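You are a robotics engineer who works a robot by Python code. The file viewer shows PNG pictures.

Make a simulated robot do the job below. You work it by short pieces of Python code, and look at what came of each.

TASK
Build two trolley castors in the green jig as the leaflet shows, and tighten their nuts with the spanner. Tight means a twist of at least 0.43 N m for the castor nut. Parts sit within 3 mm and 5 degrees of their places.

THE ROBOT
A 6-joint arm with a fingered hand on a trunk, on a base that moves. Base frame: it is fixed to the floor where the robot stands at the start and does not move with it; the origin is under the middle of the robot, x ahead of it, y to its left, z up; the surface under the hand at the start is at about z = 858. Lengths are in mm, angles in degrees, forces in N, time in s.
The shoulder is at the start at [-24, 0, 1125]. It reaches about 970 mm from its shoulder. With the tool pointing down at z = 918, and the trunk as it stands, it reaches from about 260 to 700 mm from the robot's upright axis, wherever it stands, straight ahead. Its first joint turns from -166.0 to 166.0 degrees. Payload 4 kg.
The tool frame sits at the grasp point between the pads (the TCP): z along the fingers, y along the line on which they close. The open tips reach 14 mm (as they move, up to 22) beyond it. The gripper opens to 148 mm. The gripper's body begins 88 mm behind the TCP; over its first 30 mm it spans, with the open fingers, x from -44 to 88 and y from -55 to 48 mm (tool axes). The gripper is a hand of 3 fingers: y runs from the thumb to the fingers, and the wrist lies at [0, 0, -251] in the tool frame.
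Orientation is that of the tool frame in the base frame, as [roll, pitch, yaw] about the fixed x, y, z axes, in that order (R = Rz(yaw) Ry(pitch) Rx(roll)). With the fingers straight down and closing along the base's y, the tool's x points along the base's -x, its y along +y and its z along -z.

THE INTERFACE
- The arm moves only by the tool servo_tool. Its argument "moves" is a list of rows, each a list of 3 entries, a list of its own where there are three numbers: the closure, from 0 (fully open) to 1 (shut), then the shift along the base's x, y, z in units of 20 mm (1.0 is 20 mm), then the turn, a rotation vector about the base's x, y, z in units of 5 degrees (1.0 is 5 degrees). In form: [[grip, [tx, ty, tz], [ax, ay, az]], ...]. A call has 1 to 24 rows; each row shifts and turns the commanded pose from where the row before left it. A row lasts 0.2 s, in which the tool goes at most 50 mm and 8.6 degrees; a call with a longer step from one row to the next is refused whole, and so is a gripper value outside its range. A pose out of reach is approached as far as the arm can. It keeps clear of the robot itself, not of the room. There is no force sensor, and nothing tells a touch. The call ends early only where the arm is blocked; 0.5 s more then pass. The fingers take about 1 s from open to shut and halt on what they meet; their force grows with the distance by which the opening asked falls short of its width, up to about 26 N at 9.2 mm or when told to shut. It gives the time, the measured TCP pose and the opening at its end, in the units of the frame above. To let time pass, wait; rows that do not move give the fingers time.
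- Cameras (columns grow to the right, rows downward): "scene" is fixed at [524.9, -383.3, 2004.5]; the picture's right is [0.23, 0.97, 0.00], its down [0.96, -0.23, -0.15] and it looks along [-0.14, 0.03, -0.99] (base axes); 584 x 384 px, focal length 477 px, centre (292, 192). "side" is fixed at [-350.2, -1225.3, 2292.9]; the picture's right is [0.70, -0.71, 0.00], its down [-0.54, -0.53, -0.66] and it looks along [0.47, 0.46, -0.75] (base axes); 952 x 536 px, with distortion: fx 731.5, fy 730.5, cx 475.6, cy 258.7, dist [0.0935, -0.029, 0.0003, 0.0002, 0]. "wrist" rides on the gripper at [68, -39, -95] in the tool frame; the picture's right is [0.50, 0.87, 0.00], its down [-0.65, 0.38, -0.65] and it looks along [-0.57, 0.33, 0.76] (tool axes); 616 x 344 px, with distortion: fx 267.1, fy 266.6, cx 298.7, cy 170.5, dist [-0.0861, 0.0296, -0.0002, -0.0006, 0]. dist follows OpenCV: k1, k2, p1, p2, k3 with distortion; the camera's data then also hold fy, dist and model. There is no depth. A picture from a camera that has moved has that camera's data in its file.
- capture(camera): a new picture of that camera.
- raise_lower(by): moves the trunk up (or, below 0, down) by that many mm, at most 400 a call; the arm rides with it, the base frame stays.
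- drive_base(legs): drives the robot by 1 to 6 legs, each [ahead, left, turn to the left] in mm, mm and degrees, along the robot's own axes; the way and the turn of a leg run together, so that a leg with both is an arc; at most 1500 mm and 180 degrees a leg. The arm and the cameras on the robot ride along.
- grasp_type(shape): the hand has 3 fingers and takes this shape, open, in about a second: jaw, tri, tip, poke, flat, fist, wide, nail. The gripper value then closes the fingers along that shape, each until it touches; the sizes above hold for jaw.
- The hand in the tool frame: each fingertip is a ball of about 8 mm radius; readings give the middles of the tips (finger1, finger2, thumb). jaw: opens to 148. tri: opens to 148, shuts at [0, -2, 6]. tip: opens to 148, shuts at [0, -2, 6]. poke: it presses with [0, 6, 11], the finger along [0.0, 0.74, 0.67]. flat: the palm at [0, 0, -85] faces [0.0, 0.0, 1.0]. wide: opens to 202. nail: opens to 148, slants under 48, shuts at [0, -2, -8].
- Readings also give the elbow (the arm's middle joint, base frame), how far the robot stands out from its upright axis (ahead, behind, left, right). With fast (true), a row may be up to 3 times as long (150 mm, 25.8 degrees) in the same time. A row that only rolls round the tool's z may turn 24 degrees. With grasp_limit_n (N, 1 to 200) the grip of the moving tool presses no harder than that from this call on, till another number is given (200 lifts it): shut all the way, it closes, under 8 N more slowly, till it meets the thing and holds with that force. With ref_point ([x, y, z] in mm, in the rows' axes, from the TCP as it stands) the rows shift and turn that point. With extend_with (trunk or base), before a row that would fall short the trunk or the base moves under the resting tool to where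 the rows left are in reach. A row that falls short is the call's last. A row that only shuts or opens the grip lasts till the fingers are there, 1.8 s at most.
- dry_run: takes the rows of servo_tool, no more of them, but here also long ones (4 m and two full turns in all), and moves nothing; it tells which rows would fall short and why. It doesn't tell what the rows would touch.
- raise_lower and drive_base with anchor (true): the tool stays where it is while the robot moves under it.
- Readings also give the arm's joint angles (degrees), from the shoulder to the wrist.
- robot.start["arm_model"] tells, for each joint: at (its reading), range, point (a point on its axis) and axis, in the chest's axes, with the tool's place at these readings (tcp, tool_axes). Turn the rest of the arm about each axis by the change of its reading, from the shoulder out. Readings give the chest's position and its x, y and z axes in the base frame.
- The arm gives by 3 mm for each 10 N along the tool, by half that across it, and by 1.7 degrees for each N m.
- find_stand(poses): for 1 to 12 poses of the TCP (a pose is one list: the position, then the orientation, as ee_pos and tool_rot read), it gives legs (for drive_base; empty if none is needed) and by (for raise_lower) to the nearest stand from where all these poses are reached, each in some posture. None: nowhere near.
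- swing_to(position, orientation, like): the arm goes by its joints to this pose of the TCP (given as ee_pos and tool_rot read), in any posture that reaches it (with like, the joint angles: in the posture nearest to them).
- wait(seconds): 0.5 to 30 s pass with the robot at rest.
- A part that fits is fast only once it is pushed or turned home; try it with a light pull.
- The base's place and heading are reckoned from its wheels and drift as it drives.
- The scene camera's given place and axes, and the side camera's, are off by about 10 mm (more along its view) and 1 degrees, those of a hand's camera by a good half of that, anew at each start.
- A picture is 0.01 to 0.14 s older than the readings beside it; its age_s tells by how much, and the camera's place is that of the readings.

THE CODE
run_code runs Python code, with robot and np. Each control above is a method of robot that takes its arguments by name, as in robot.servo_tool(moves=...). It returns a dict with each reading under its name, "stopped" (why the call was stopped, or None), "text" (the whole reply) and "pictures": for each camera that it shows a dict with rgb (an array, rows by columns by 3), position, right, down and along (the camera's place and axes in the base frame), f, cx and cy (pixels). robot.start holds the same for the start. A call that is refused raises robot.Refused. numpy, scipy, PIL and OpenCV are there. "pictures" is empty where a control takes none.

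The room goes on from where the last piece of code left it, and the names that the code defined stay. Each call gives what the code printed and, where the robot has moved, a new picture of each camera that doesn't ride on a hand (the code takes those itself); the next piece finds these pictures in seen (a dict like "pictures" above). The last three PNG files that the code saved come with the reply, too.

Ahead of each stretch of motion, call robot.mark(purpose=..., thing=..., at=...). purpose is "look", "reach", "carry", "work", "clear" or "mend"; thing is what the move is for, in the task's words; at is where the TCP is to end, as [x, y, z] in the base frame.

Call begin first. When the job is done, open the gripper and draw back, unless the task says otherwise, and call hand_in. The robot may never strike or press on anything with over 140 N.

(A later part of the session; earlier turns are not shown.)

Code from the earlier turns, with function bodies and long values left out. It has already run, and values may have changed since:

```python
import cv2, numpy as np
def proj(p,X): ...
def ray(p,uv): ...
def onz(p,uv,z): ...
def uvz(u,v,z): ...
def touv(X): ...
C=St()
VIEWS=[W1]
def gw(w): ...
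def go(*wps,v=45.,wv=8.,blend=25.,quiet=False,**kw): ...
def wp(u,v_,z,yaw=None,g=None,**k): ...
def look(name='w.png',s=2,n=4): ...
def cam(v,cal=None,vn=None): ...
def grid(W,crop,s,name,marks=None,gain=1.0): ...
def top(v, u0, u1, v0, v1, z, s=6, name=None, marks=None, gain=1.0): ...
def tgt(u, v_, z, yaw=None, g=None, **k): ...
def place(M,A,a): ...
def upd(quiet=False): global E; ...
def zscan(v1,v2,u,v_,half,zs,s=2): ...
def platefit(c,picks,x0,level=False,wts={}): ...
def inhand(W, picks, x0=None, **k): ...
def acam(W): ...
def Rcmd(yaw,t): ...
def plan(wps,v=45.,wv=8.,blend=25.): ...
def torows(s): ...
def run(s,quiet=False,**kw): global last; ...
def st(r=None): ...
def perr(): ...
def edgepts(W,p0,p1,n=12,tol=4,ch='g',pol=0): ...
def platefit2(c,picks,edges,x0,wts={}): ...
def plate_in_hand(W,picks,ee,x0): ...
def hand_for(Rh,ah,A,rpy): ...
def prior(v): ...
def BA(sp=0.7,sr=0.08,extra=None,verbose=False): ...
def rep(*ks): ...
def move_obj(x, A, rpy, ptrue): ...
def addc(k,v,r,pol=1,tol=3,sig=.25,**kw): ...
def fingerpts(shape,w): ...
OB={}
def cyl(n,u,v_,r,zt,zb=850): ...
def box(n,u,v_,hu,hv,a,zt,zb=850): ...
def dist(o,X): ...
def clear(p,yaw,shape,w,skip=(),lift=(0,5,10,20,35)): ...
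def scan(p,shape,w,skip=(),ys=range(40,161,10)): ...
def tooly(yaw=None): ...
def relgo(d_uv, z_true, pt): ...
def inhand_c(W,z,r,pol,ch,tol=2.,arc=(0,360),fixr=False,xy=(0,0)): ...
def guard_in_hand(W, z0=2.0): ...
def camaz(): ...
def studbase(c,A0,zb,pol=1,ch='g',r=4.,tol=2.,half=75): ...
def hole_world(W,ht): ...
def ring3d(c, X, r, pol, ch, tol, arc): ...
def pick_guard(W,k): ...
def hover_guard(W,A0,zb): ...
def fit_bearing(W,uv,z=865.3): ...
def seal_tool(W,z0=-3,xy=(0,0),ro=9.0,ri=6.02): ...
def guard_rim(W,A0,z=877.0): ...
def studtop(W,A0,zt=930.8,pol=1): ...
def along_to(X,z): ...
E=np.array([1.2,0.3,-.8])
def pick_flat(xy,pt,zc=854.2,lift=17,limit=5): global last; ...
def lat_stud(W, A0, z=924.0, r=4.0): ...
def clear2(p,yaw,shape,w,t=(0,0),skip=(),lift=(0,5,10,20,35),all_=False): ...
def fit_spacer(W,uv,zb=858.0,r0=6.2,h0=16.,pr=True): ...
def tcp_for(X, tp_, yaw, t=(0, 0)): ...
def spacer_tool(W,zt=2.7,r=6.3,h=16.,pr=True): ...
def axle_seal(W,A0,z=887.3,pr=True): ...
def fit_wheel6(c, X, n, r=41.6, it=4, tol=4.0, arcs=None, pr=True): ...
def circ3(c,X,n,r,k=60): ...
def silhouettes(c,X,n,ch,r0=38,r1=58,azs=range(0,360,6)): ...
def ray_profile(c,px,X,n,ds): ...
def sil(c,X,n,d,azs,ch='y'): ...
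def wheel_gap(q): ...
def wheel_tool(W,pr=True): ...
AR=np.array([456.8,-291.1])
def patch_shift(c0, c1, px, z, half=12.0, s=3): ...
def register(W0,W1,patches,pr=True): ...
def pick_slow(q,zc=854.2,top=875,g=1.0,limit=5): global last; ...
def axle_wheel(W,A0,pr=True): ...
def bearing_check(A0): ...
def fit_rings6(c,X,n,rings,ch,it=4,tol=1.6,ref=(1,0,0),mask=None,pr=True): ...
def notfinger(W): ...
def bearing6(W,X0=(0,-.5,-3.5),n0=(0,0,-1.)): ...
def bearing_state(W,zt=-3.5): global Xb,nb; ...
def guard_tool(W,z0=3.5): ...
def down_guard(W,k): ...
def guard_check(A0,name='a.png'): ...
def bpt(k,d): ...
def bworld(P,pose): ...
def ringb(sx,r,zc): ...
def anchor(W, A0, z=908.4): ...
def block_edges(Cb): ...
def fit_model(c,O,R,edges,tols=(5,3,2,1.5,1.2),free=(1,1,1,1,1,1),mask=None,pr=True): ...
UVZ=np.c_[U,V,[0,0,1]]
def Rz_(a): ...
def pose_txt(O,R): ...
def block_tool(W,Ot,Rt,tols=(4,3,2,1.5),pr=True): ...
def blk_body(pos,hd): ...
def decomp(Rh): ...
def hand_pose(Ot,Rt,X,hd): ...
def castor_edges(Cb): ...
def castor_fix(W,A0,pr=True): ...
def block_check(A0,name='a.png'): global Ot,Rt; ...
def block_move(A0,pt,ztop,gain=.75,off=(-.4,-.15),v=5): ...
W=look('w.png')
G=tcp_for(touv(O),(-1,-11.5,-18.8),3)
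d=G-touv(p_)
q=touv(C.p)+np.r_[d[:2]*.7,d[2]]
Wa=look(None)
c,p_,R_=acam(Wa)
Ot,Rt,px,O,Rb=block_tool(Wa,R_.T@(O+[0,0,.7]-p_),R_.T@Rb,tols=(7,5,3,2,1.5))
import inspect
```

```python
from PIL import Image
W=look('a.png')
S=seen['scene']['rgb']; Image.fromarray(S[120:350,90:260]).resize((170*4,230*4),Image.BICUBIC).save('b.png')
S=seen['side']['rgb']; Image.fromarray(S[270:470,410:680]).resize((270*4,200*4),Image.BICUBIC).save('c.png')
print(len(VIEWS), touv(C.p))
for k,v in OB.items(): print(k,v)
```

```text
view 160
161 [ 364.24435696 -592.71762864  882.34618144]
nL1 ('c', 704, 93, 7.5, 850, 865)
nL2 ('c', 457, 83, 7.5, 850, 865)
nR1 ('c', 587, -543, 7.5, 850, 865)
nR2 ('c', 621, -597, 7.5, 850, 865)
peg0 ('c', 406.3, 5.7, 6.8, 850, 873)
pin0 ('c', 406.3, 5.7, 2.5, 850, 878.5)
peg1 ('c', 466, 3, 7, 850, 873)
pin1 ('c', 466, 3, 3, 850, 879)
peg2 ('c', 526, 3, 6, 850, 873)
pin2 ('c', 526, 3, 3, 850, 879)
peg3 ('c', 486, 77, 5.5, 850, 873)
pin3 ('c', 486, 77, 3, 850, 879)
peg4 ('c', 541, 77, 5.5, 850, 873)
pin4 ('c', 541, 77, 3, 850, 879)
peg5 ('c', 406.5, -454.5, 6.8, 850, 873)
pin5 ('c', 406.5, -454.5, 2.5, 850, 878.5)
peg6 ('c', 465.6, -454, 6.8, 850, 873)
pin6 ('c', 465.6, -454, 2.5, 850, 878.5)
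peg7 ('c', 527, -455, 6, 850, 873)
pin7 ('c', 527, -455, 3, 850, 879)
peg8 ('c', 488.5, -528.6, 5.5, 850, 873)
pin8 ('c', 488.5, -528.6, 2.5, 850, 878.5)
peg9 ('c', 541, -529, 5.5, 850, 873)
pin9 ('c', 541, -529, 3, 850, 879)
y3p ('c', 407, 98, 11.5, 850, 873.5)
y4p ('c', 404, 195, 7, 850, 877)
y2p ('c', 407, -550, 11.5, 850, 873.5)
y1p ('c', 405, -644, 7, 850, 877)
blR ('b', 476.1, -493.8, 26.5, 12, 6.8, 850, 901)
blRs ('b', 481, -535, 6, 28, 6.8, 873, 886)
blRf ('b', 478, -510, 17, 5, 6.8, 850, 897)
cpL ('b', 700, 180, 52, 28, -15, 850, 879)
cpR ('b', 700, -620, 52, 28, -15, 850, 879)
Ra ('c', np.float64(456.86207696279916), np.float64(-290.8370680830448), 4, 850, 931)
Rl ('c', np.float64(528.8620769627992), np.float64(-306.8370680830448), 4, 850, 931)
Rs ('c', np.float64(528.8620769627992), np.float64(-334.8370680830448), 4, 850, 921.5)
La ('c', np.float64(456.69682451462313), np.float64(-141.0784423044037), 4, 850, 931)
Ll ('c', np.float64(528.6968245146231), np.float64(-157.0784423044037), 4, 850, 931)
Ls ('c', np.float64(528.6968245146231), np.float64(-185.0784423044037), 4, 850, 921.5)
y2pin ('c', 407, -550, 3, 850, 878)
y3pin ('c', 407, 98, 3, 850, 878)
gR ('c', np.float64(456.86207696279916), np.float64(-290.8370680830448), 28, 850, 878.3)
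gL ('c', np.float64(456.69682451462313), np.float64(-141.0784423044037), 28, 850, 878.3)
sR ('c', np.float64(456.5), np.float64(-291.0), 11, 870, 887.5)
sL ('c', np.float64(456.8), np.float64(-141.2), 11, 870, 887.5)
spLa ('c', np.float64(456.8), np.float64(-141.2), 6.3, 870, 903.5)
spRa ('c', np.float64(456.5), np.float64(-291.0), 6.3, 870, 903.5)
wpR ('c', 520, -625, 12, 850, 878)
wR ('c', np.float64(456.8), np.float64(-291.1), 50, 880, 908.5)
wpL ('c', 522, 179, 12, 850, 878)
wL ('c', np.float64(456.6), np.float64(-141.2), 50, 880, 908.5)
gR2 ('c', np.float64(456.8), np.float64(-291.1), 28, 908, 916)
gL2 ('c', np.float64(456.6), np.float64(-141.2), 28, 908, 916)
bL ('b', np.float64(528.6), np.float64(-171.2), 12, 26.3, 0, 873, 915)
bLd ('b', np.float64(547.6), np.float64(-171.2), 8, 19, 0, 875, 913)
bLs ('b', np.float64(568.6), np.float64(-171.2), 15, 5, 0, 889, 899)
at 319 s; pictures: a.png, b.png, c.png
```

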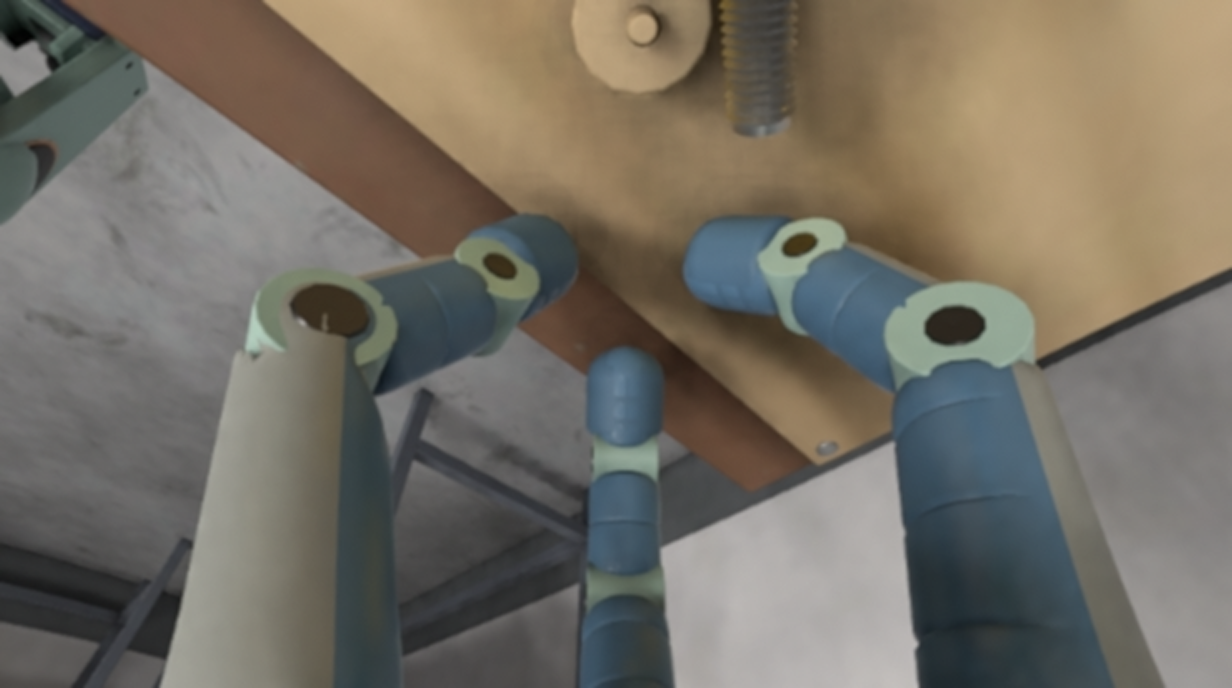

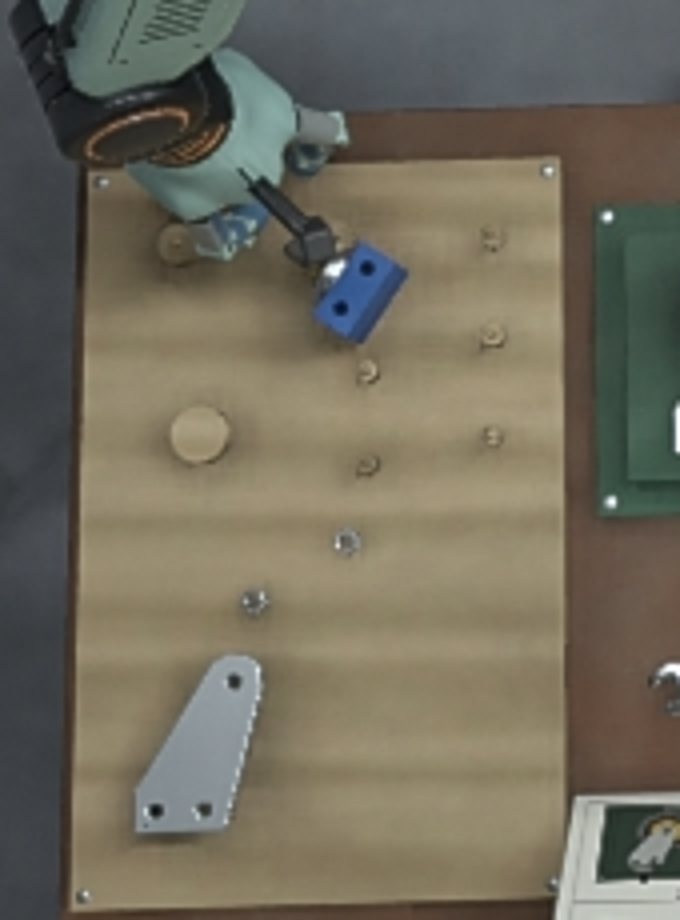

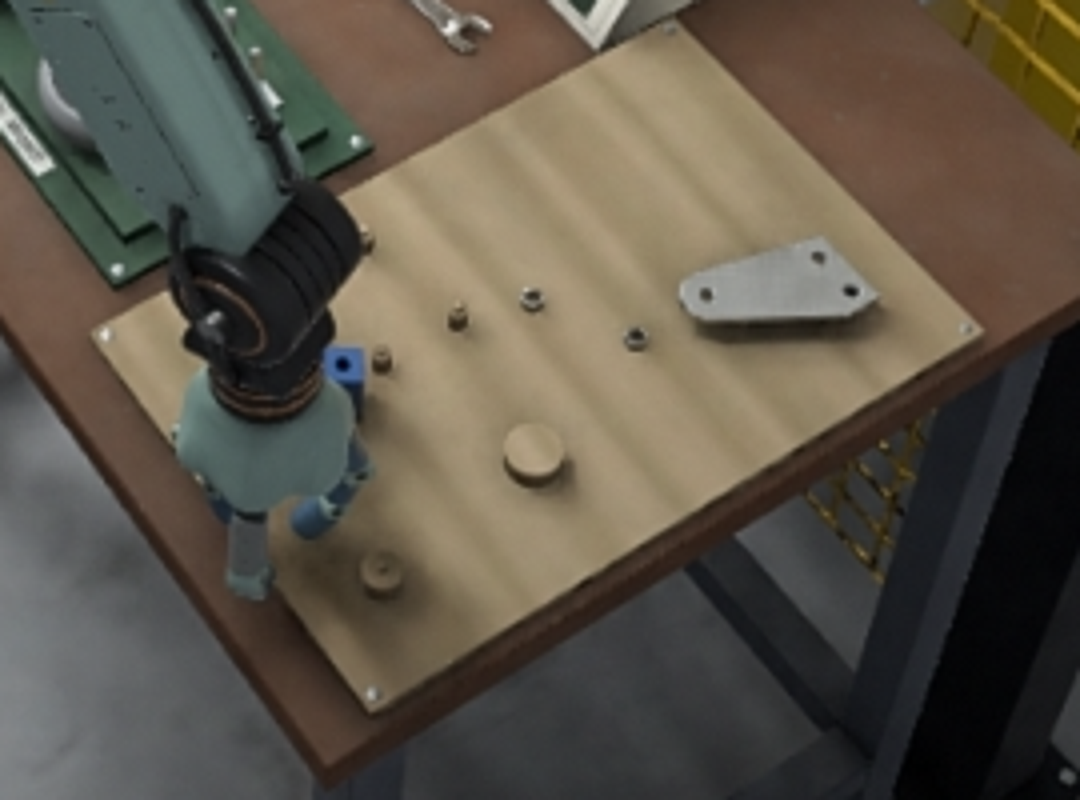

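```python
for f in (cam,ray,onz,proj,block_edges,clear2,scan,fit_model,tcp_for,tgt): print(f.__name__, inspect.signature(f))
cs=cam(seen['scene'])
def sc(px,py,z):
    return touv(onz(cs,(px,py),z)) if False else None
try:
    print(touv(onz(cs,367/4+90-0.375,268/4+120-0.375,899.5)))
except Exception as e: print('E',e)
try:
    print(touv(onz(cs,(367/4+90-0.375,268/4+120-0.375),899.5)))
except Exception as e: print('E',e)
print(Ot,Rt)
```

```text
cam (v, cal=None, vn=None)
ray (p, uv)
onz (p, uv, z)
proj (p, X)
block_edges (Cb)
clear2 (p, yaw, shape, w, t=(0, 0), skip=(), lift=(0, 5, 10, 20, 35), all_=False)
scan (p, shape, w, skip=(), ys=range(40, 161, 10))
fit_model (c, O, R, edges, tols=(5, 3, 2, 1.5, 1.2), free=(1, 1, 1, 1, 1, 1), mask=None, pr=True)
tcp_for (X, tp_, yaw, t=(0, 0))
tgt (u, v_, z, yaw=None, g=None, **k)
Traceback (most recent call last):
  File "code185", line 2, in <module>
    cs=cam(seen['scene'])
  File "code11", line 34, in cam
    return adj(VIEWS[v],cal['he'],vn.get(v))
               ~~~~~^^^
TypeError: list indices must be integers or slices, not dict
at 319 s; pictures: none, as the robot has not moved
```

```python
Sx=seen['scene']
def sc_on(px,py,z,S=None):
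    S=S or seen['scene']
    d=np.array(S['along'])+np.array(S['right'])*(px-S['cx'])/S['f']+np.array(S['down'])*(py-S['cy'])/S['f']
    P=np.array(S['position']); X=P+d*(z-P[2])/d[2]
    return touv(X)
def cp(x,y): return (x/4+90-0.375,y/4+120-0.375)
ref=[((368,371),(488.5,-528.6)),((368,465),(541,-529)),((491,238),(406.5,-454.5)),((493,335),(467,-455)),((493,436),(527,-455)),((177,243),(407,-645))]
offs=[]
for p_,t_ in ref:
    m=sc_on(*cp(*p_),877); offs.append(np.array(t_)-m[:2]); print(m.round(1),(np.array(t_)-m[:2]).round(1))
off=np.mean(offs,0)
h1=sc_on(*cp(367,268),899.5)[:2]+off; h2=sc_on(*cp(341,308),899.5)[:2]+off
print(h1,h2,np.linalg.norm(h1-h2),(h1+h2)/2,np.degrees(np.arctan2(*(h2-h1)[::-1])))
hd=np.degrees(np.arctan2(*(h2-h1)[::-1]))-90
Xb=np.r_[(h1+h2)/2,899.5]
print(hd,hand_pose(Ot,Rt,Xb,hd))
```

```text
[ 468.  -527.3  877. ] [20.5 -1.3]
[ 523.7 -526.9  877. ] [17.3 -2.1]
[ 389.8 -454.2  877. ] [16.7 -0.3]
[ 448.4 -453.1  877. ] [18.6 -1.9]
[ 508.6 -453.2  877. ] [18.4 -1.8]
[ 387.9 -642.4  877. ] [19.1 -2.6]
[ 428.2082138  -524.87419023] [ 451.50322186 -539.88722116] 27.713687921985013 [ 439.85571783 -532.38070569] -32.800734546697896
-122.8007345466979 (array([ 437.26449824, -542.39883765,  878.85842663]), np.float64(-36.782187381137476), array([-0.20428422,  0.4926756 ]))
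at 319 s; pictures: none, as the robot has not moved
```

```python
def cuv(): return touv(C.p)
c=cuv()
robot.mark(purpose="mend",thing="blue block",at=list(uvz(436,-544,925)))
go(wp(c[0],c[1],925,3,gw(40),b=12),wp(435.5,-544.5,927,-36.8,gw(51.5)),v=30,grasp_limit_n=200)
robot.wait(seconds=0.5)
upd()
W=look('a.png')
c_,p_,R_=acam(W)
print(touv(p_))
```

```text
t321.0 uvz [ 436.9 -545.1  926.3] err [ 1.4 -0.6 -0.7] yaw -36.8 rerr [-0.18 -0.14 -0.3 ] w 50.5 J6 61.9 tips [[29.3, 17.2, 6.2], [-29.0, 16.6, 6.6], [-0.1, -33.0, 5.9]]
true [ 437.12 -544.49  926.45] E [ 1.62  0.01 -0.55] cam-ee [0.5 1.1 0.3] rot [-0.03 -0.3  -0.24]
view 161
[ 437.12463582 -544.4918785   926.44790579]
at 322 s; pictures: scene, side, a.png
```

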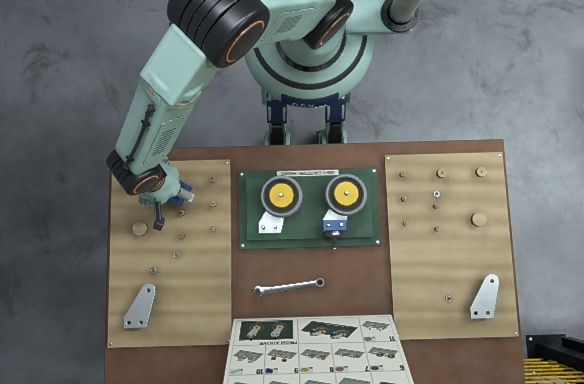

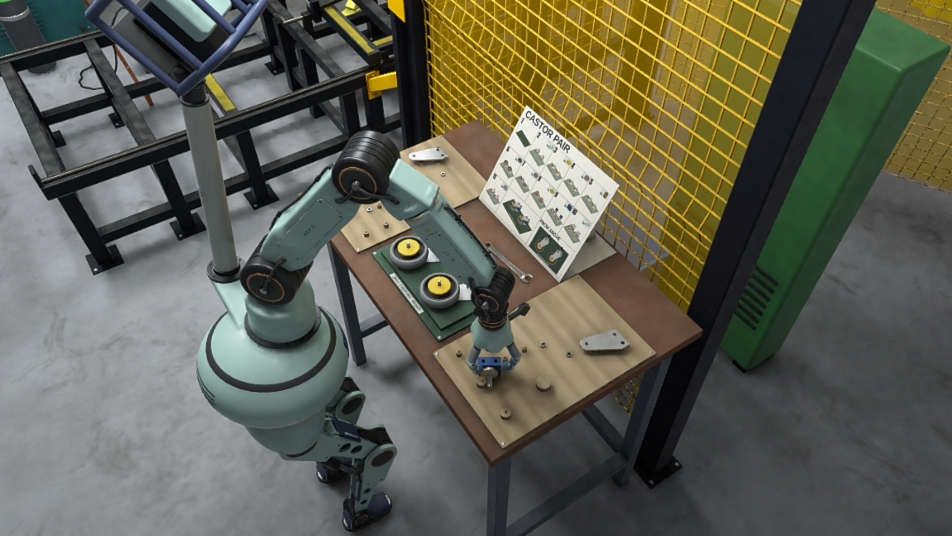

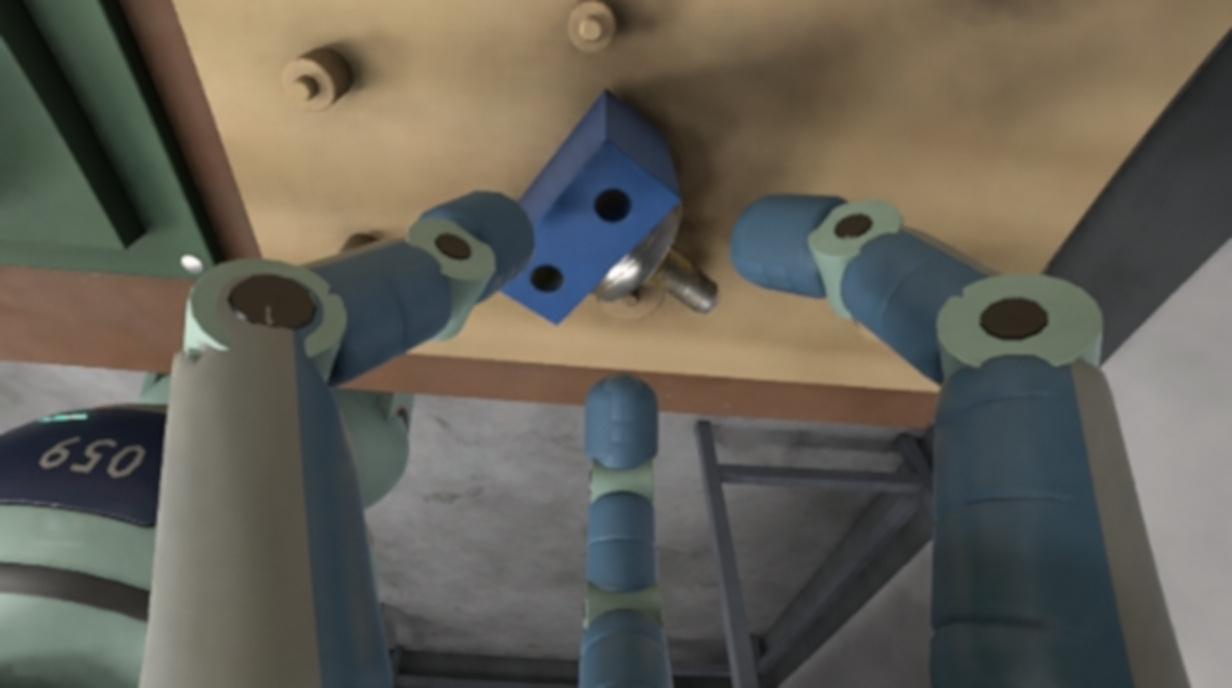

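```python
Ot0,Rt0=Ot.copy(),Rt.copy()
O1=Ot0+np.array([0,0,926.4-878.9])
r=block_tool(W,O1,Rt0,tols=(8,5,4,3,2,1.5)); print(r)
Ot1,Rt1=r[0],r[1]
Xw=touv(p_+R_@Ot1); Rw=UVZ.T@R_@Rt1 if True else None
print(Xw); print(Rw.round(3)); print(UVZ)
print(pose_txt)
```

```text
53.69047059],
       [265.25446866, 155.29791389],
       [267.96123421, 156.89056909],
       [270.64318383, 158.46853085],
       [273.30047738, 160.03189539],
       [275.93327739, 161.58076052],
       [244.14191906, 139.8849219 ],
       [244.75217117, 137.72598924],
       [245.35017994, 135.61284865],
       [245.93628861, 133.54412763],
       [246.51082861, 131.51850486],
       [247.07411999, 129.53470798],
       [247.62647188, 127.59151148],
       [248.16818291, 125.68773474],
       [248.6995416 , 123.82224008],
       [249.22082681, 121.99393098],
       [249.73230803, 120.20175034],
       [250.23424582, 118.4446788 ],
       [250.72689211, 116.7217332 ],
       [251.21049051, 115.03196508],
       [251.68527668, 113.37445921],
       [252.1514786 , 111.74833224],
       [252.60931687, 110.15273143],
       [253.05900496, 108.58683333],
       [281.01486814, 159.51727273],
       [283.04161421, 157.43104622],
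       [285.0963741 , 155.31653848],
       [287.17960067, 153.17330629],
       [289.29175203, 151.00090171],
       [291.43329144, 148.79887208],
       [293.60468721, 146.56676018],
       [295.8064126 , 144.30410431],
       [298.03894573, 142.01043834],
       [300.30276948, 139.68529187],
       [302.59837137, 137.32819024],
       [304.92624348, 134.93865468],
       [307.28688236, 132.5162023 ],
       [309.68078892, 130.06034621],
       [312.1084684 , 127.5705955 ],
       [314.57043029, 125.04645527],
       [317.0671883 , 122.48742658],
       [319.59926039, 119.89300639],
       [322.1671688 , 117.26268744],
       [324.77144013, 114.59595804],
       [327.41260549, 111.89230184],
       [330.09120075, 109.15119746],
       [332.80776681, 106.37211804],
       [335.56285005, 103.55453067],
       [337.87572194,  97.39201169],
       [335.06418891,  95.15090292],
       [332.21855384,  92.88579149],
       [329.33846049,  90.5964947 ],
       [326.42355592,  88.28283286],
       [323.47349074,  85.94462915],
       [320.48791921,  83.5817095 ],
       [317.46649943,  81.19390238],
       [314.40889339,  78.78103853],
       [311.31476704,  76.34295062],
       [308.18379019,  73.87947277],
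       [305.01563647,  71.39044002],
       [330.70651615,  66.88498249],
       [328.41234596,  64.96060786],
       [326.09673215,  63.02081822],
       [323.75951485,  61.06553035],
       [321.40053521,  59.09466087],
       [319.01963535,  57.10812607],
       [316.61665837,  55.10584163],
       [314.19144814,  53.08772237],
       [311.74384931,  51.05368189],
       [309.27370707,  49.00363228],
       [306.78086705,  46.93748362],
       [304.26517508,  44.85514364],
       [339.41008302,  96.79089101],
       [338.94592229,  94.88795024],
       [338.4926436 ,  93.03163589],
       [338.04988136,  91.22029444],
       [337.61728552,  89.45234739],
       [337.19452085,  87.72628711],
       [336.78126611,  86.04067311],
       [336.37721345,  84.39412841],
       [335.98206769,  82.78533623],
       [335.5955457 ,  81.21303682],
       [335.21737586,  79.6760245 ],
       [334.84729746,  78.17314486],
       [334.48506021,  76.70329216],
       [334.13042371,  75.26540686],
       [333.78315702,  73.85847327],
       [333.44303818,  72.48151741],
       [333.10985381,  71.13360489],
       [332.78339873,  69.813839  ],
       [298.34355386,  74.70848302],
       [295.67425454,  77.96364337],
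       [293.04656219,  81.17150134],
       [290.45979943,  84.33277328],
       [287.91329671,  87.44816417],
       [285.40639191,  90.51836881],
       [282.9384301 ,  93.54407281],
       [280.50876333,  96.52595336],
       [278.11675051,  99.46467983],
       [275.76175739, 102.36091424],
       [273.44315654, 105.2153116 ],
       [271.16032739, 108.02852014],
       [268.91265629, 110.80118152],
       [266.6995366 , 113.53393089],
       [264.52036876, 116.22739698],
       [262.37456043, 118.88220209],
       [260.26152655, 121.49896205],
       [258.18068945, 124.07828622],
       [256.131479  , 126.62077742],
       [254.11333264, 129.12703181],
       [252.12569549, 131.59763886],
       [250.16802047, 134.03318123],
       [248.23976829, 136.4342347 ],
       [246.34040759, 138.80136809],
       [298.97964577,  47.63812618],
       [296.85546389,  50.37570374],
       [294.75699379,  53.0827607 ],
       [292.6839106 ,  55.75967751],
       [290.63589409,  58.40682475],
       [288.61262818,  61.02456427],
       [286.61380066,  63.61325001],
       [284.63910287,  66.17322894],
       [282.68822944,  68.7048417 ],
       [280.76087812,  71.20842323],
       [278.85674962,  73.68430332],
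       [276.97554742,  76.13280709],
       [275.11697776,  78.55425535],
       [273.28074945,  80.94896498],
       [271.4665739 ,  83.3172492 ],
       [269.67416501,  85.65941786],
       [267.90323916,  87.97577758],
       [266.15351521,  90.266632  ],
       [264.42471446,  92.5322819 ],
       [262.71656066,  94.77302529],
       [261.02878001,  96.98915757],
       [259.36110118,  99.18097157],
       [257.71325531, 101.34875762],
       [256.08497604, 103.49280361],
       [302.59643142,  67.54391754],
       [302.5808919 ,  65.89952762],
       [302.56572685,  64.29871381],
       [302.55092337,  62.73978373],
       [302.53646912,  61.22113027],
       [302.52235228,  59.74122632],
       [302.50856155,  58.29861999],
       [302.4950861 ,  56.89193006],
       [302.48191558,  55.51984186],
       [302.46904004,  54.18110332],
       [302.45644995,  52.87452138],
       [302.4441362 ,  51.59895856],
       [302.43209001,  50.35332988],
       [302.42030299,  49.13659983],
       [302.40876707,  47.94777966],
       [302.39747451,  46.78592479],
       [302.38641787,  45.65013242],
       [302.37559   ,  44.53953924],
       [312.09096502, 107.71226874],
       [313.33085938, 105.95671114],
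       [314.03827679, 103.96599624],
       [314.15724812, 101.87091133],
       [313.67013797,  99.81355578],
       [312.60138366,  97.93795469],
       [311.01825621,  96.37931314],
       [309.02789663,  95.25283588],
       [306.77031798,  94.64339105],
       [304.40770448,  94.59743315],
       [302.1110384 ,  95.11842476],
       [300.04564024,  96.16650536],
       [298.3574427 ,  97.6624593 ],
       [297.16165337,  99.49532511],
       [296.53495284, 101.53246012],
       [296.51168934, 103.63065262],
       [297.08387006, 105.64697165],
       [298.20427257, 107.44837507],
       [299.79177963, 108.91952519],
       [301.73806009, 109.96865942],
       [303.91490237, 110.53164637],
       [306.18176262, 110.57449373],
       [308.39333222, 110.09457346],
       [310.40710168, 109.12072829],
       [279.53789045, 143.02410769],
       [280.51883973, 141.57935815],
       [281.00025286, 139.94298627],
       [280.94230644, 138.2229905 ],
       [280.3409027 , 136.53632341],
       [279.23010965, 135.00107637],
       [277.68176913, 133.72765013],
       [275.80173868, 132.80968451],
       [273.72265575, 132.31577724],
       [271.59368004, 132.283102  ],
       [269.56824345, 132.71387174],
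       [267.79125102, 133.57519531],
       [266.38729814, 134.8023325 ],
       [265.45125741, 136.30481343],
       [265.04211339, 137.974494  ],
       [265.18033302, 139.69445938],
       [265.84851745, 141.34776415],
       [266.99470935, 142.82524673],
       [268.53757376, 144.03197563],
       [270.37270797, 144.89218353],
       [272.37949992, 145.35275844],
       [274.42816821, 145.38546676],
       [276.38681181, 144.98808567],
       [278.12842728, 144.18455023]]), array([ 322.60023851, -609.67812809,  899.0889154 ]), array([[-0.70413297,  0.70995098, -0.01289831],
       [-0.70999291, -0.70420661, -0.00176467],
       [-0.0103359 ,  0.00791514,  0.99991526]]))
[ 439.99622457 -531.20773349  899.0889154 ]
[[-0.545  0.838 -0.012]
 [-0.839 -0.545 -0.004]
 [-0.01   0.008  1.   ]]
[[ 0.97904547  0.20364175  0.        ]
 [-0.20364175  0.97904547  0.        ]
 [ 0.          0.          1.        ]]
<function pose_txt at 0x7f0e2f709d00>
at 322 s; pictures: none, as the robot has not moved
```

```python
Xb=Xw.copy(); hd=-123.0
T,yw,tt=hand_pose(Ot0,Rt0,Xb,hd); print(T,yw,tt)
robot.mark(purpose="mend",thing="blue block",at=list(uvz(T[0]+10,T[1]+21,894)))
go(wp(T[0]-1.7,T[1]-0.6,912,yw,gw(51.5),b=5),wp(T[0]-1.7,T[1]-0.6,896,yw,gw(51.5),v=8),v=12)
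upd()
W=look('a.png'); c_,p_,R_=acam(W)
r=block_tool(W,R_.T@(uvz(*Xb)-p_),Rt1)
```

```text
[ 437.37017928 -541.21679304  878.44734203] -36.98145283443955 [-0.20256955  0.49338309]
t322.6 uvz [ 437.1 -541.1  895.2] err [ 1.4  0.7 -0.8] yaw -37.0 rerr [-0.09 -0.18 -0.02] w 50.6 J6 60.9 tips [[29.3, 17.2, 6.2], [-29.0, 16.6, 6.6], [-0.1, -33.0, 5.9]]
true [ 437.16 -541.17  894.8 ] E [ 1.49  0.64 -1.2 ] cam-ee [ 0.2 -0.1 -0.8] rot [-0.04 -0.14  0.06]
view 162
res 0.22 140 / 210
in tool [ -1.3  -10.41  -4.7 ] | at [ 440.4  -531.2   899.51] heading -122.81 tilt [-0.05 -0.6 ]
at 323 s; pictures: scene, side, a.png
```

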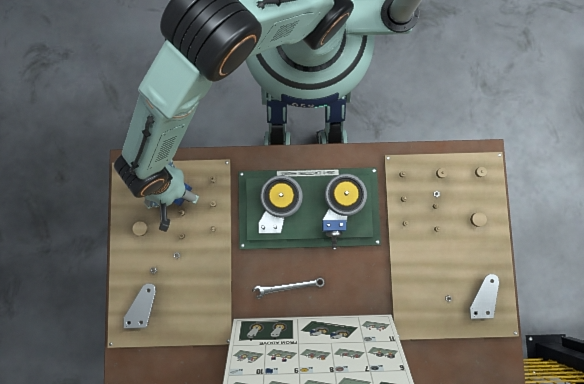

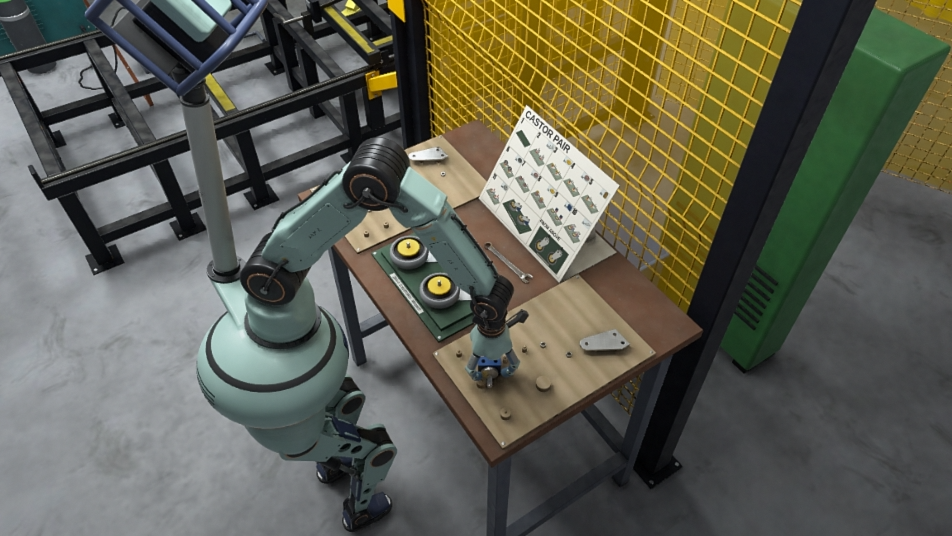

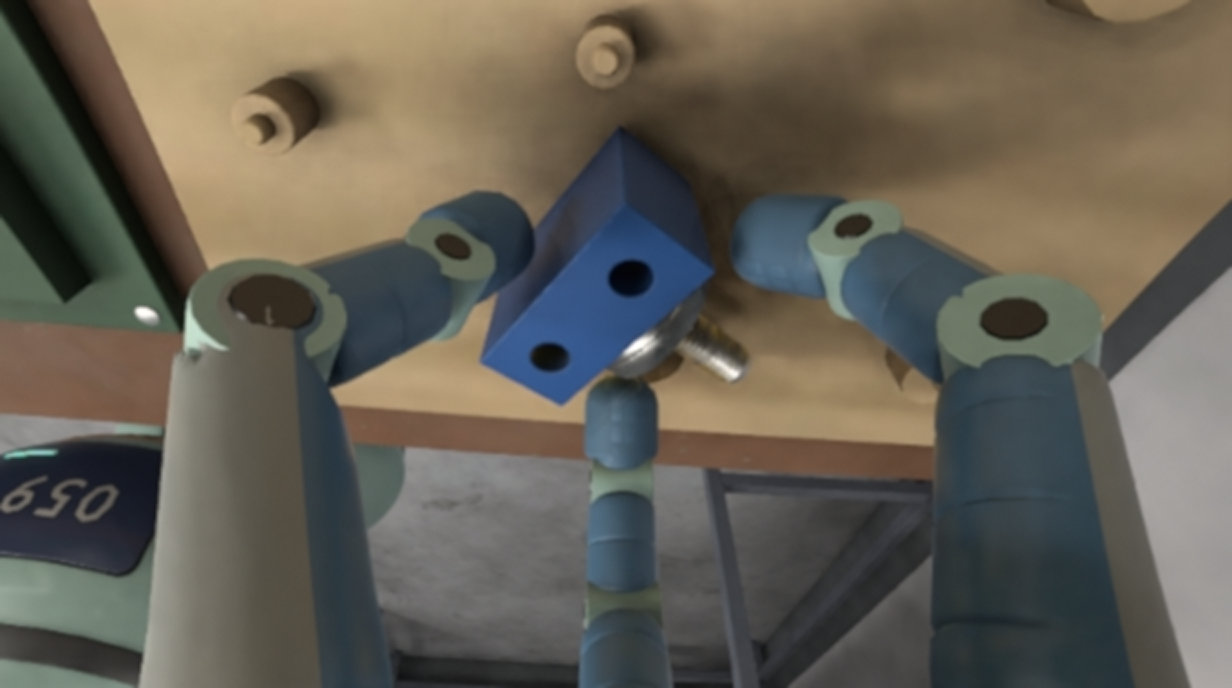

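```python
c=cuv()
go(dict(g=gw(35)),grasp_limit_n=3)
go(wp(c[0]+10.5,c[1]+23,c[2],C.yaw,C.g),v=4)
upd()
W=look('a.png'); c_,p_,R_=acam(W)
r=block_tool(W,r[0],r[1],tols=(8,5,4,3,2,1.5))
```

```text
t323.7 uvz [ 436.7 -540.6  896.7] err [1.1 1.2 0.7] yaw -37.0 rerr [-0.13 -0.27 -0.02] w 38.6 J6 60.9 tips [[21.0, 13.4, 4.7], [-22.5, 13.8, 6.2], [0.5, -28.3, 6.1]]
t325.6 uvz [ 445.9 -518.2  896. ] err [-0.3  0.7  0. ] yaw -37.0 rerr [-0.18 -0.14  0.08] w 38.2 J6 64.1 tips [[21.1, 13.0, 5.2], [-22.5, 13.8, 6.2], [0.5, -28.3, 6.1]]
true [ 446.51 -518.    894.64] E [ 0.34  0.81 -1.36] cam-ee [ 1.3  0.3 -2.7] rot [-0.14 -0.25  0.09]
view 163
res 0.25 126 / 210
in tool [-0.08 -8.96 -4.64] | at [ 450.22 -509.84  899.27] heading -123.33 tilt [ 0.17 -0.65]
at 326 s; pictures: scene, side, a.png
```

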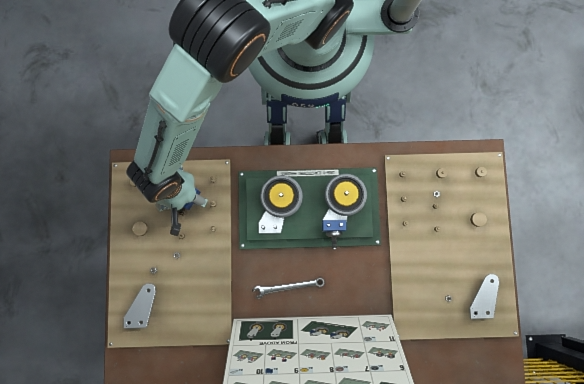

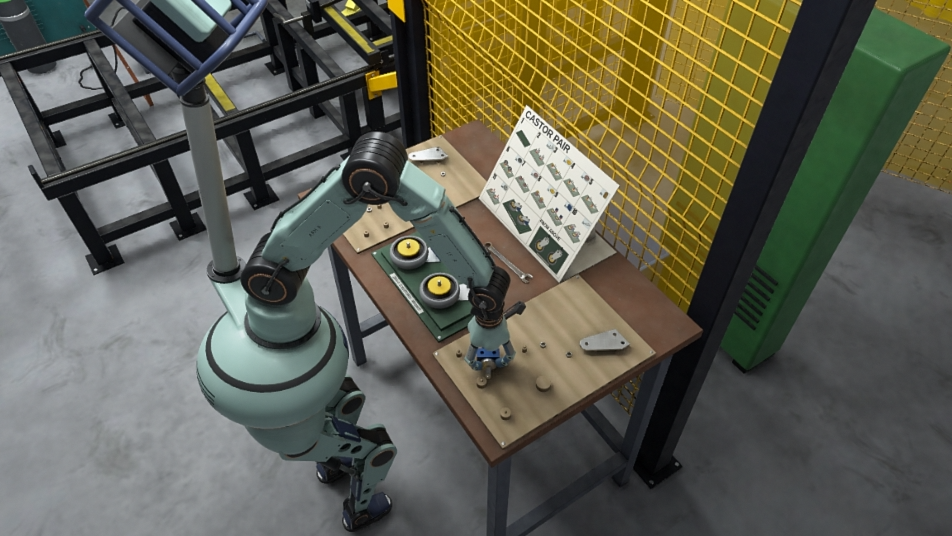

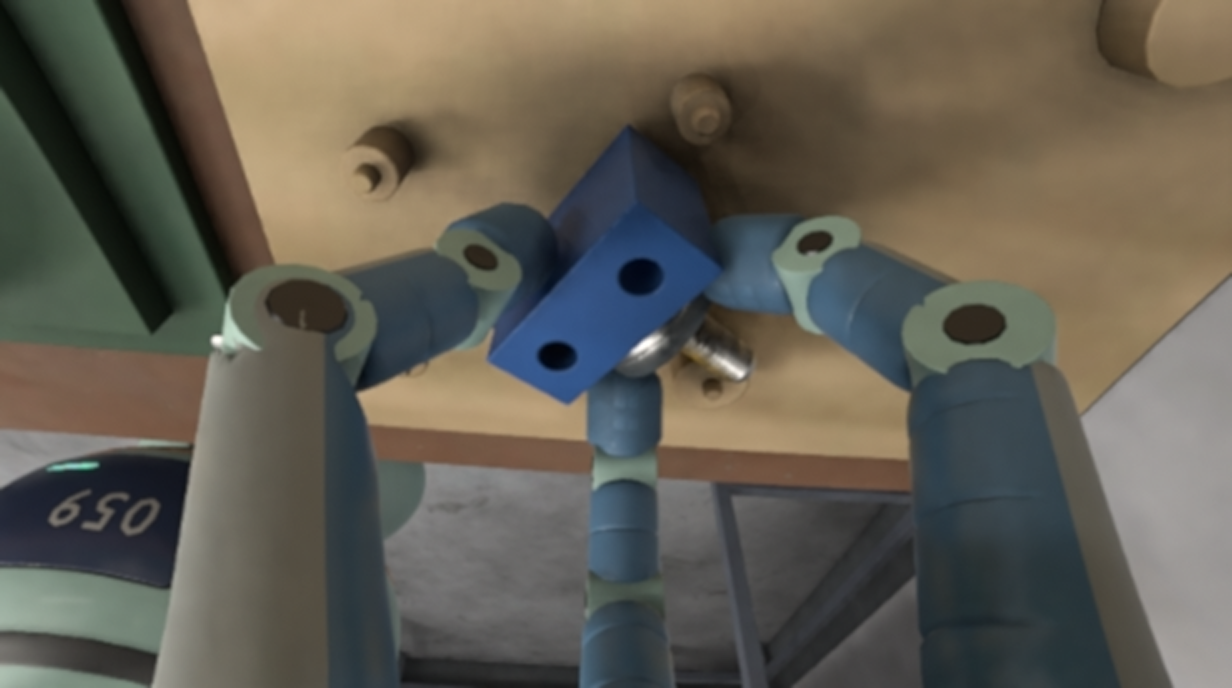

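```python
Xb=np.array([450.2,-509.8,899.5]); hd=-123.3
T,yw,tt=hand_pose(Ot0,Rt0,Xb,hd); print(T,yw)
robot.mark(purpose="reach",thing="blue block",at=list(uvz(T[0],T[1],880.2)))
go(dict(g=gw(51.5)),grasp_limit_n=200)
go(wp(T[0]-1.0,T[1]-0.7,890,yw,gw(51.5),b=2),wp(T[0]-1.0,T[1]-0.7,881.8,yw,gw(51.5),v=4),v=6)
upd()
W=look('a.png'); c_,p_,R_=acam(W)
r=block_tool(W,R_.T@(uvz(*Xb)-p_),Rt0,tols=(8,5,4,3,2,1.5))
```

```text
[ 447.52158364 -519.79517246  878.85842663] -37.28145283443956
t326.8 uvz [ 447.  -518.1  893.6] err [ 0.8  0.7 -2.4] yaw -37.0 rerr [-0.09 -0.18 -0.02] w 51.6 J6 64.0 tips [[29.6, 17.0, 6.0], [-30.1, 16.6, 6.1], [-0.6, -33.8, 6.0]]
t327.9 uvz [ 445.  -520.2  881.1] err [-1.6  0.3 -0.7] yaw -37.3 rerr [ 0.05 -0.13 -0.32] w 50.7 J6 63.9 tips [[29.6, 17.0, 6.0], [-30.1, 16.6, 6.1], [-0.6, -33.8, 6.0]]
true [ 445.66 -519.64  881.  ] E [-0.86  0.85 -0.8 ] cam-ee [ 1.4  1.1 -0.2] rot [-0.05 -0.16 -0.24]
view 164
res 0.28 147 / 210
in tool [ -0.53 -10.87 -18.96] | at [ 449.86 -509.61  899.96] heading -123.26 tilt [-0.28 -0.55]
at 328 s; pictures: scene, side, a.png
```

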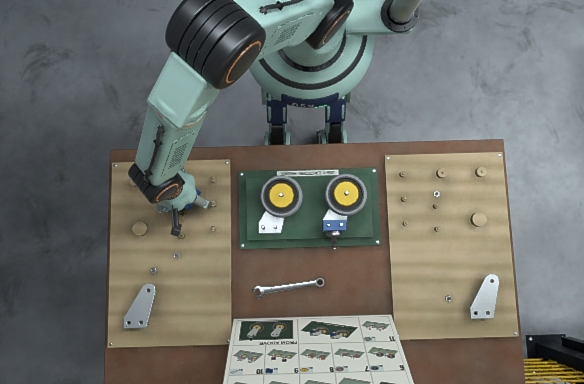

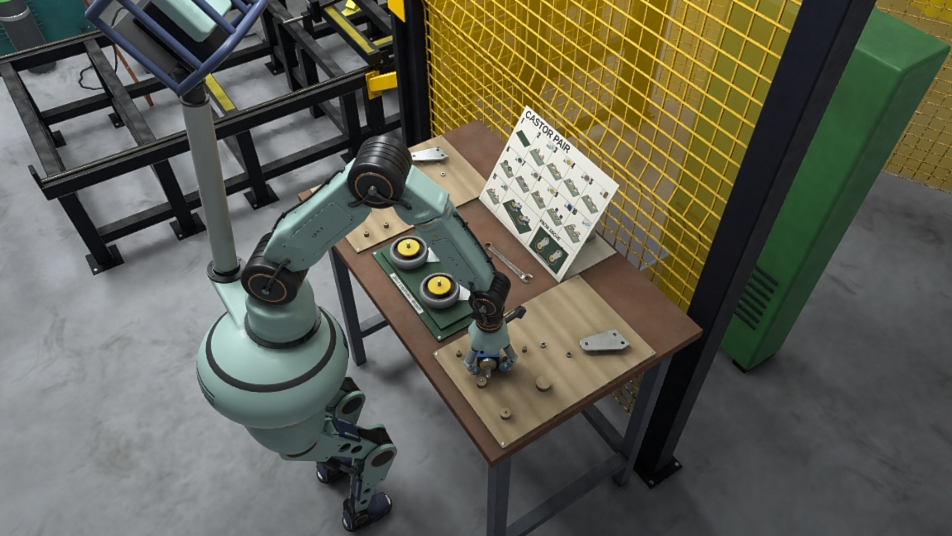

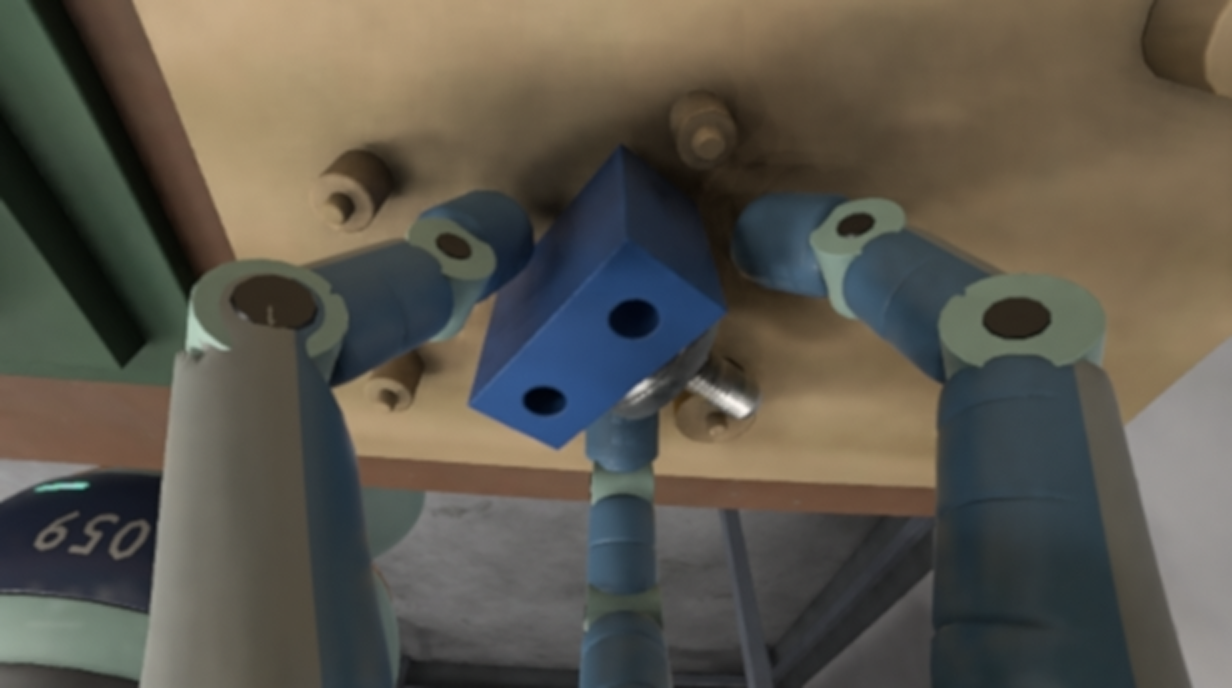

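```python
Ot,Rt=r[0],r[1]
go(dict(g=gw(30)),grasp_limit_n=14)
W=look(None); r=block_tool(W,Ot,Rt); Ot,Rt=r[0],r[1]
c=cuv()
robot.mark(purpose="carry",thing="blue block",at=list(uvz(AR[0]+82,AR[1]-30,1001)))
go(wp(c[0],c[1],c[2]+7,C.yaw,C.g,v=2.5,b=1),wp(c[0],c[1],c[2]+32,C.yaw,C.g,v=8),v=8)
W=look('a.png'); r=block_tool(W,Ot,Rt); Ot,Rt=r[0],r[1]
print(hand_pose(Ot,Rt,(AR[0]+72,AR[1]-30,982),0))
```

```text
t329.1 uvz [ 444.8 -520.   880.8] err [-1.7  0.5 -1. ] yaw -37.3 rerr [ 0.09 -0.04 -0.32] w 39.5 J6 63.9 tips [[20.7, 13.1, 5.5], [-23.3, 13.5, 5.6], [0.2, -28.1, 5.8]]
view 165
res 0.27 129 / 210
in tool [ -0.22 -11.32 -20.08] | at [ 450.18 -509.15  900.8 ] heading -124.17 tilt [-2.04 -0.87]
t330.7 uvz [ 447.5 -519.5  911.9] err [ 0.9  1.  -1.9] yaw -37.3 rerr [ 0.05 -0.13 -0.32] w 38.5 J6 64.9 tips [[19.7, 12.5, 5.3], [-23.3, 13.5, 5.6], [0.2, -28.1, 5.8]]
view 166
res 0.22 142 / 210
in tool [ -1.23 -11.33 -19.22] | at [ 451.17 -508.43  931.58] heading -126.19 tilt [-1.83 -0.64]
(array([ 539.31056671, -318.28419742,  962.48532326]), np.float64(88.6798178844935), array([-1.31511839,  1.20118777]))
at 331 s; pictures: scene, side, a.png
```

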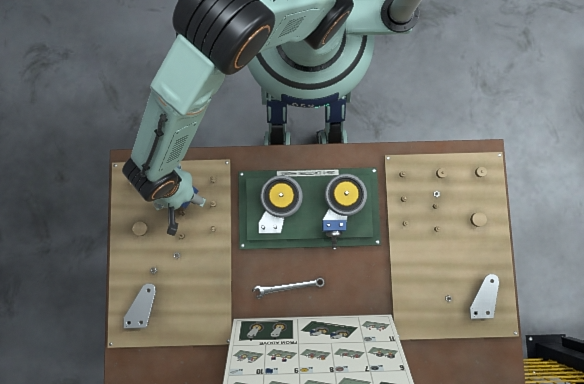

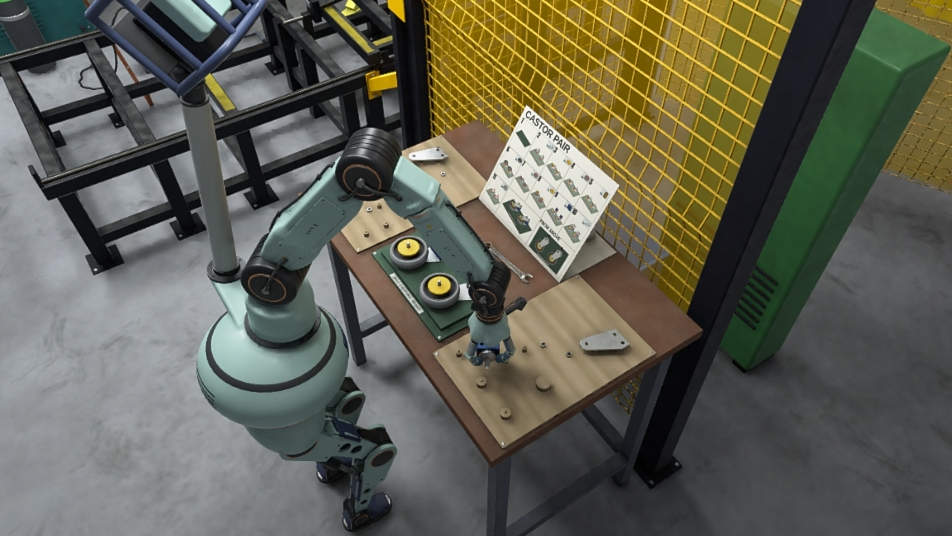

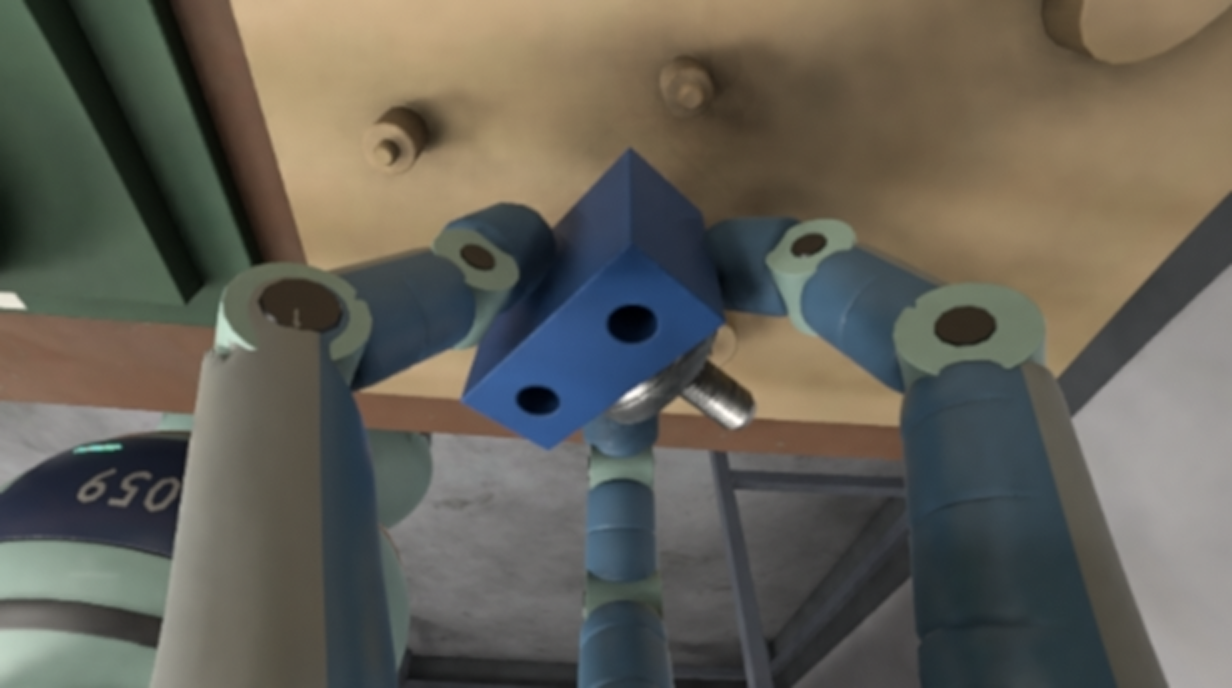

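```python
for k in ('blR','blRs','blRf'): OB.pop(k,None)
T,yw,tt=hand_pose(Ot,Rt,(AR[0]+72,AR[1]-30,982),0)
go(wp(462,-495,962,-20,C.g,b=25),wp(T[0]-2,T[1]-0.3,T[2]+1.5,yw,C.g,t=tuple(tt)),v=25,wv=8)
robot.wait(seconds=0.5)
W=look(None); r=block_tool(W,Ot,Rt); Ot,Rt=r[0],r[1]
W,pt=block_check(AR)
```

```text
t334.4 uvz [ 538.1 -317.2  962.6] err [ 0.8  1.4 -1.4] yaw 88.7 rerr [ 0.13 -0.3  -0.39] w 39.0 J6 -23.9 tips [[20.3, 12.8, 5.0], [-23.3, 13.5, 5.6], [0.2, -28.1, 5.8]]
view 167
res 0.23 147 / 210
in tool [ -0.88 -11.59 -19.36] | at [ 527.92 -319.11  982.52] heading 0.27 tilt [ 0.09 -0.64]
view 168
res 0.28 144 / 210
in tool [ -0.85 -11.61 -19.39] | at [ 527.89 -319.08  982.56] heading 0.28 tilt [ 0.08 -0.63]
res 0.11 38 / 136
anchor [-1.    0.15  0.69]
L hole off [-1.52  2.22 11.27] S hole off [-1.39  2.22 21.23] E [ 1.5  2.  -1.1]
at 335 s; pictures: scene, side, a.png
```

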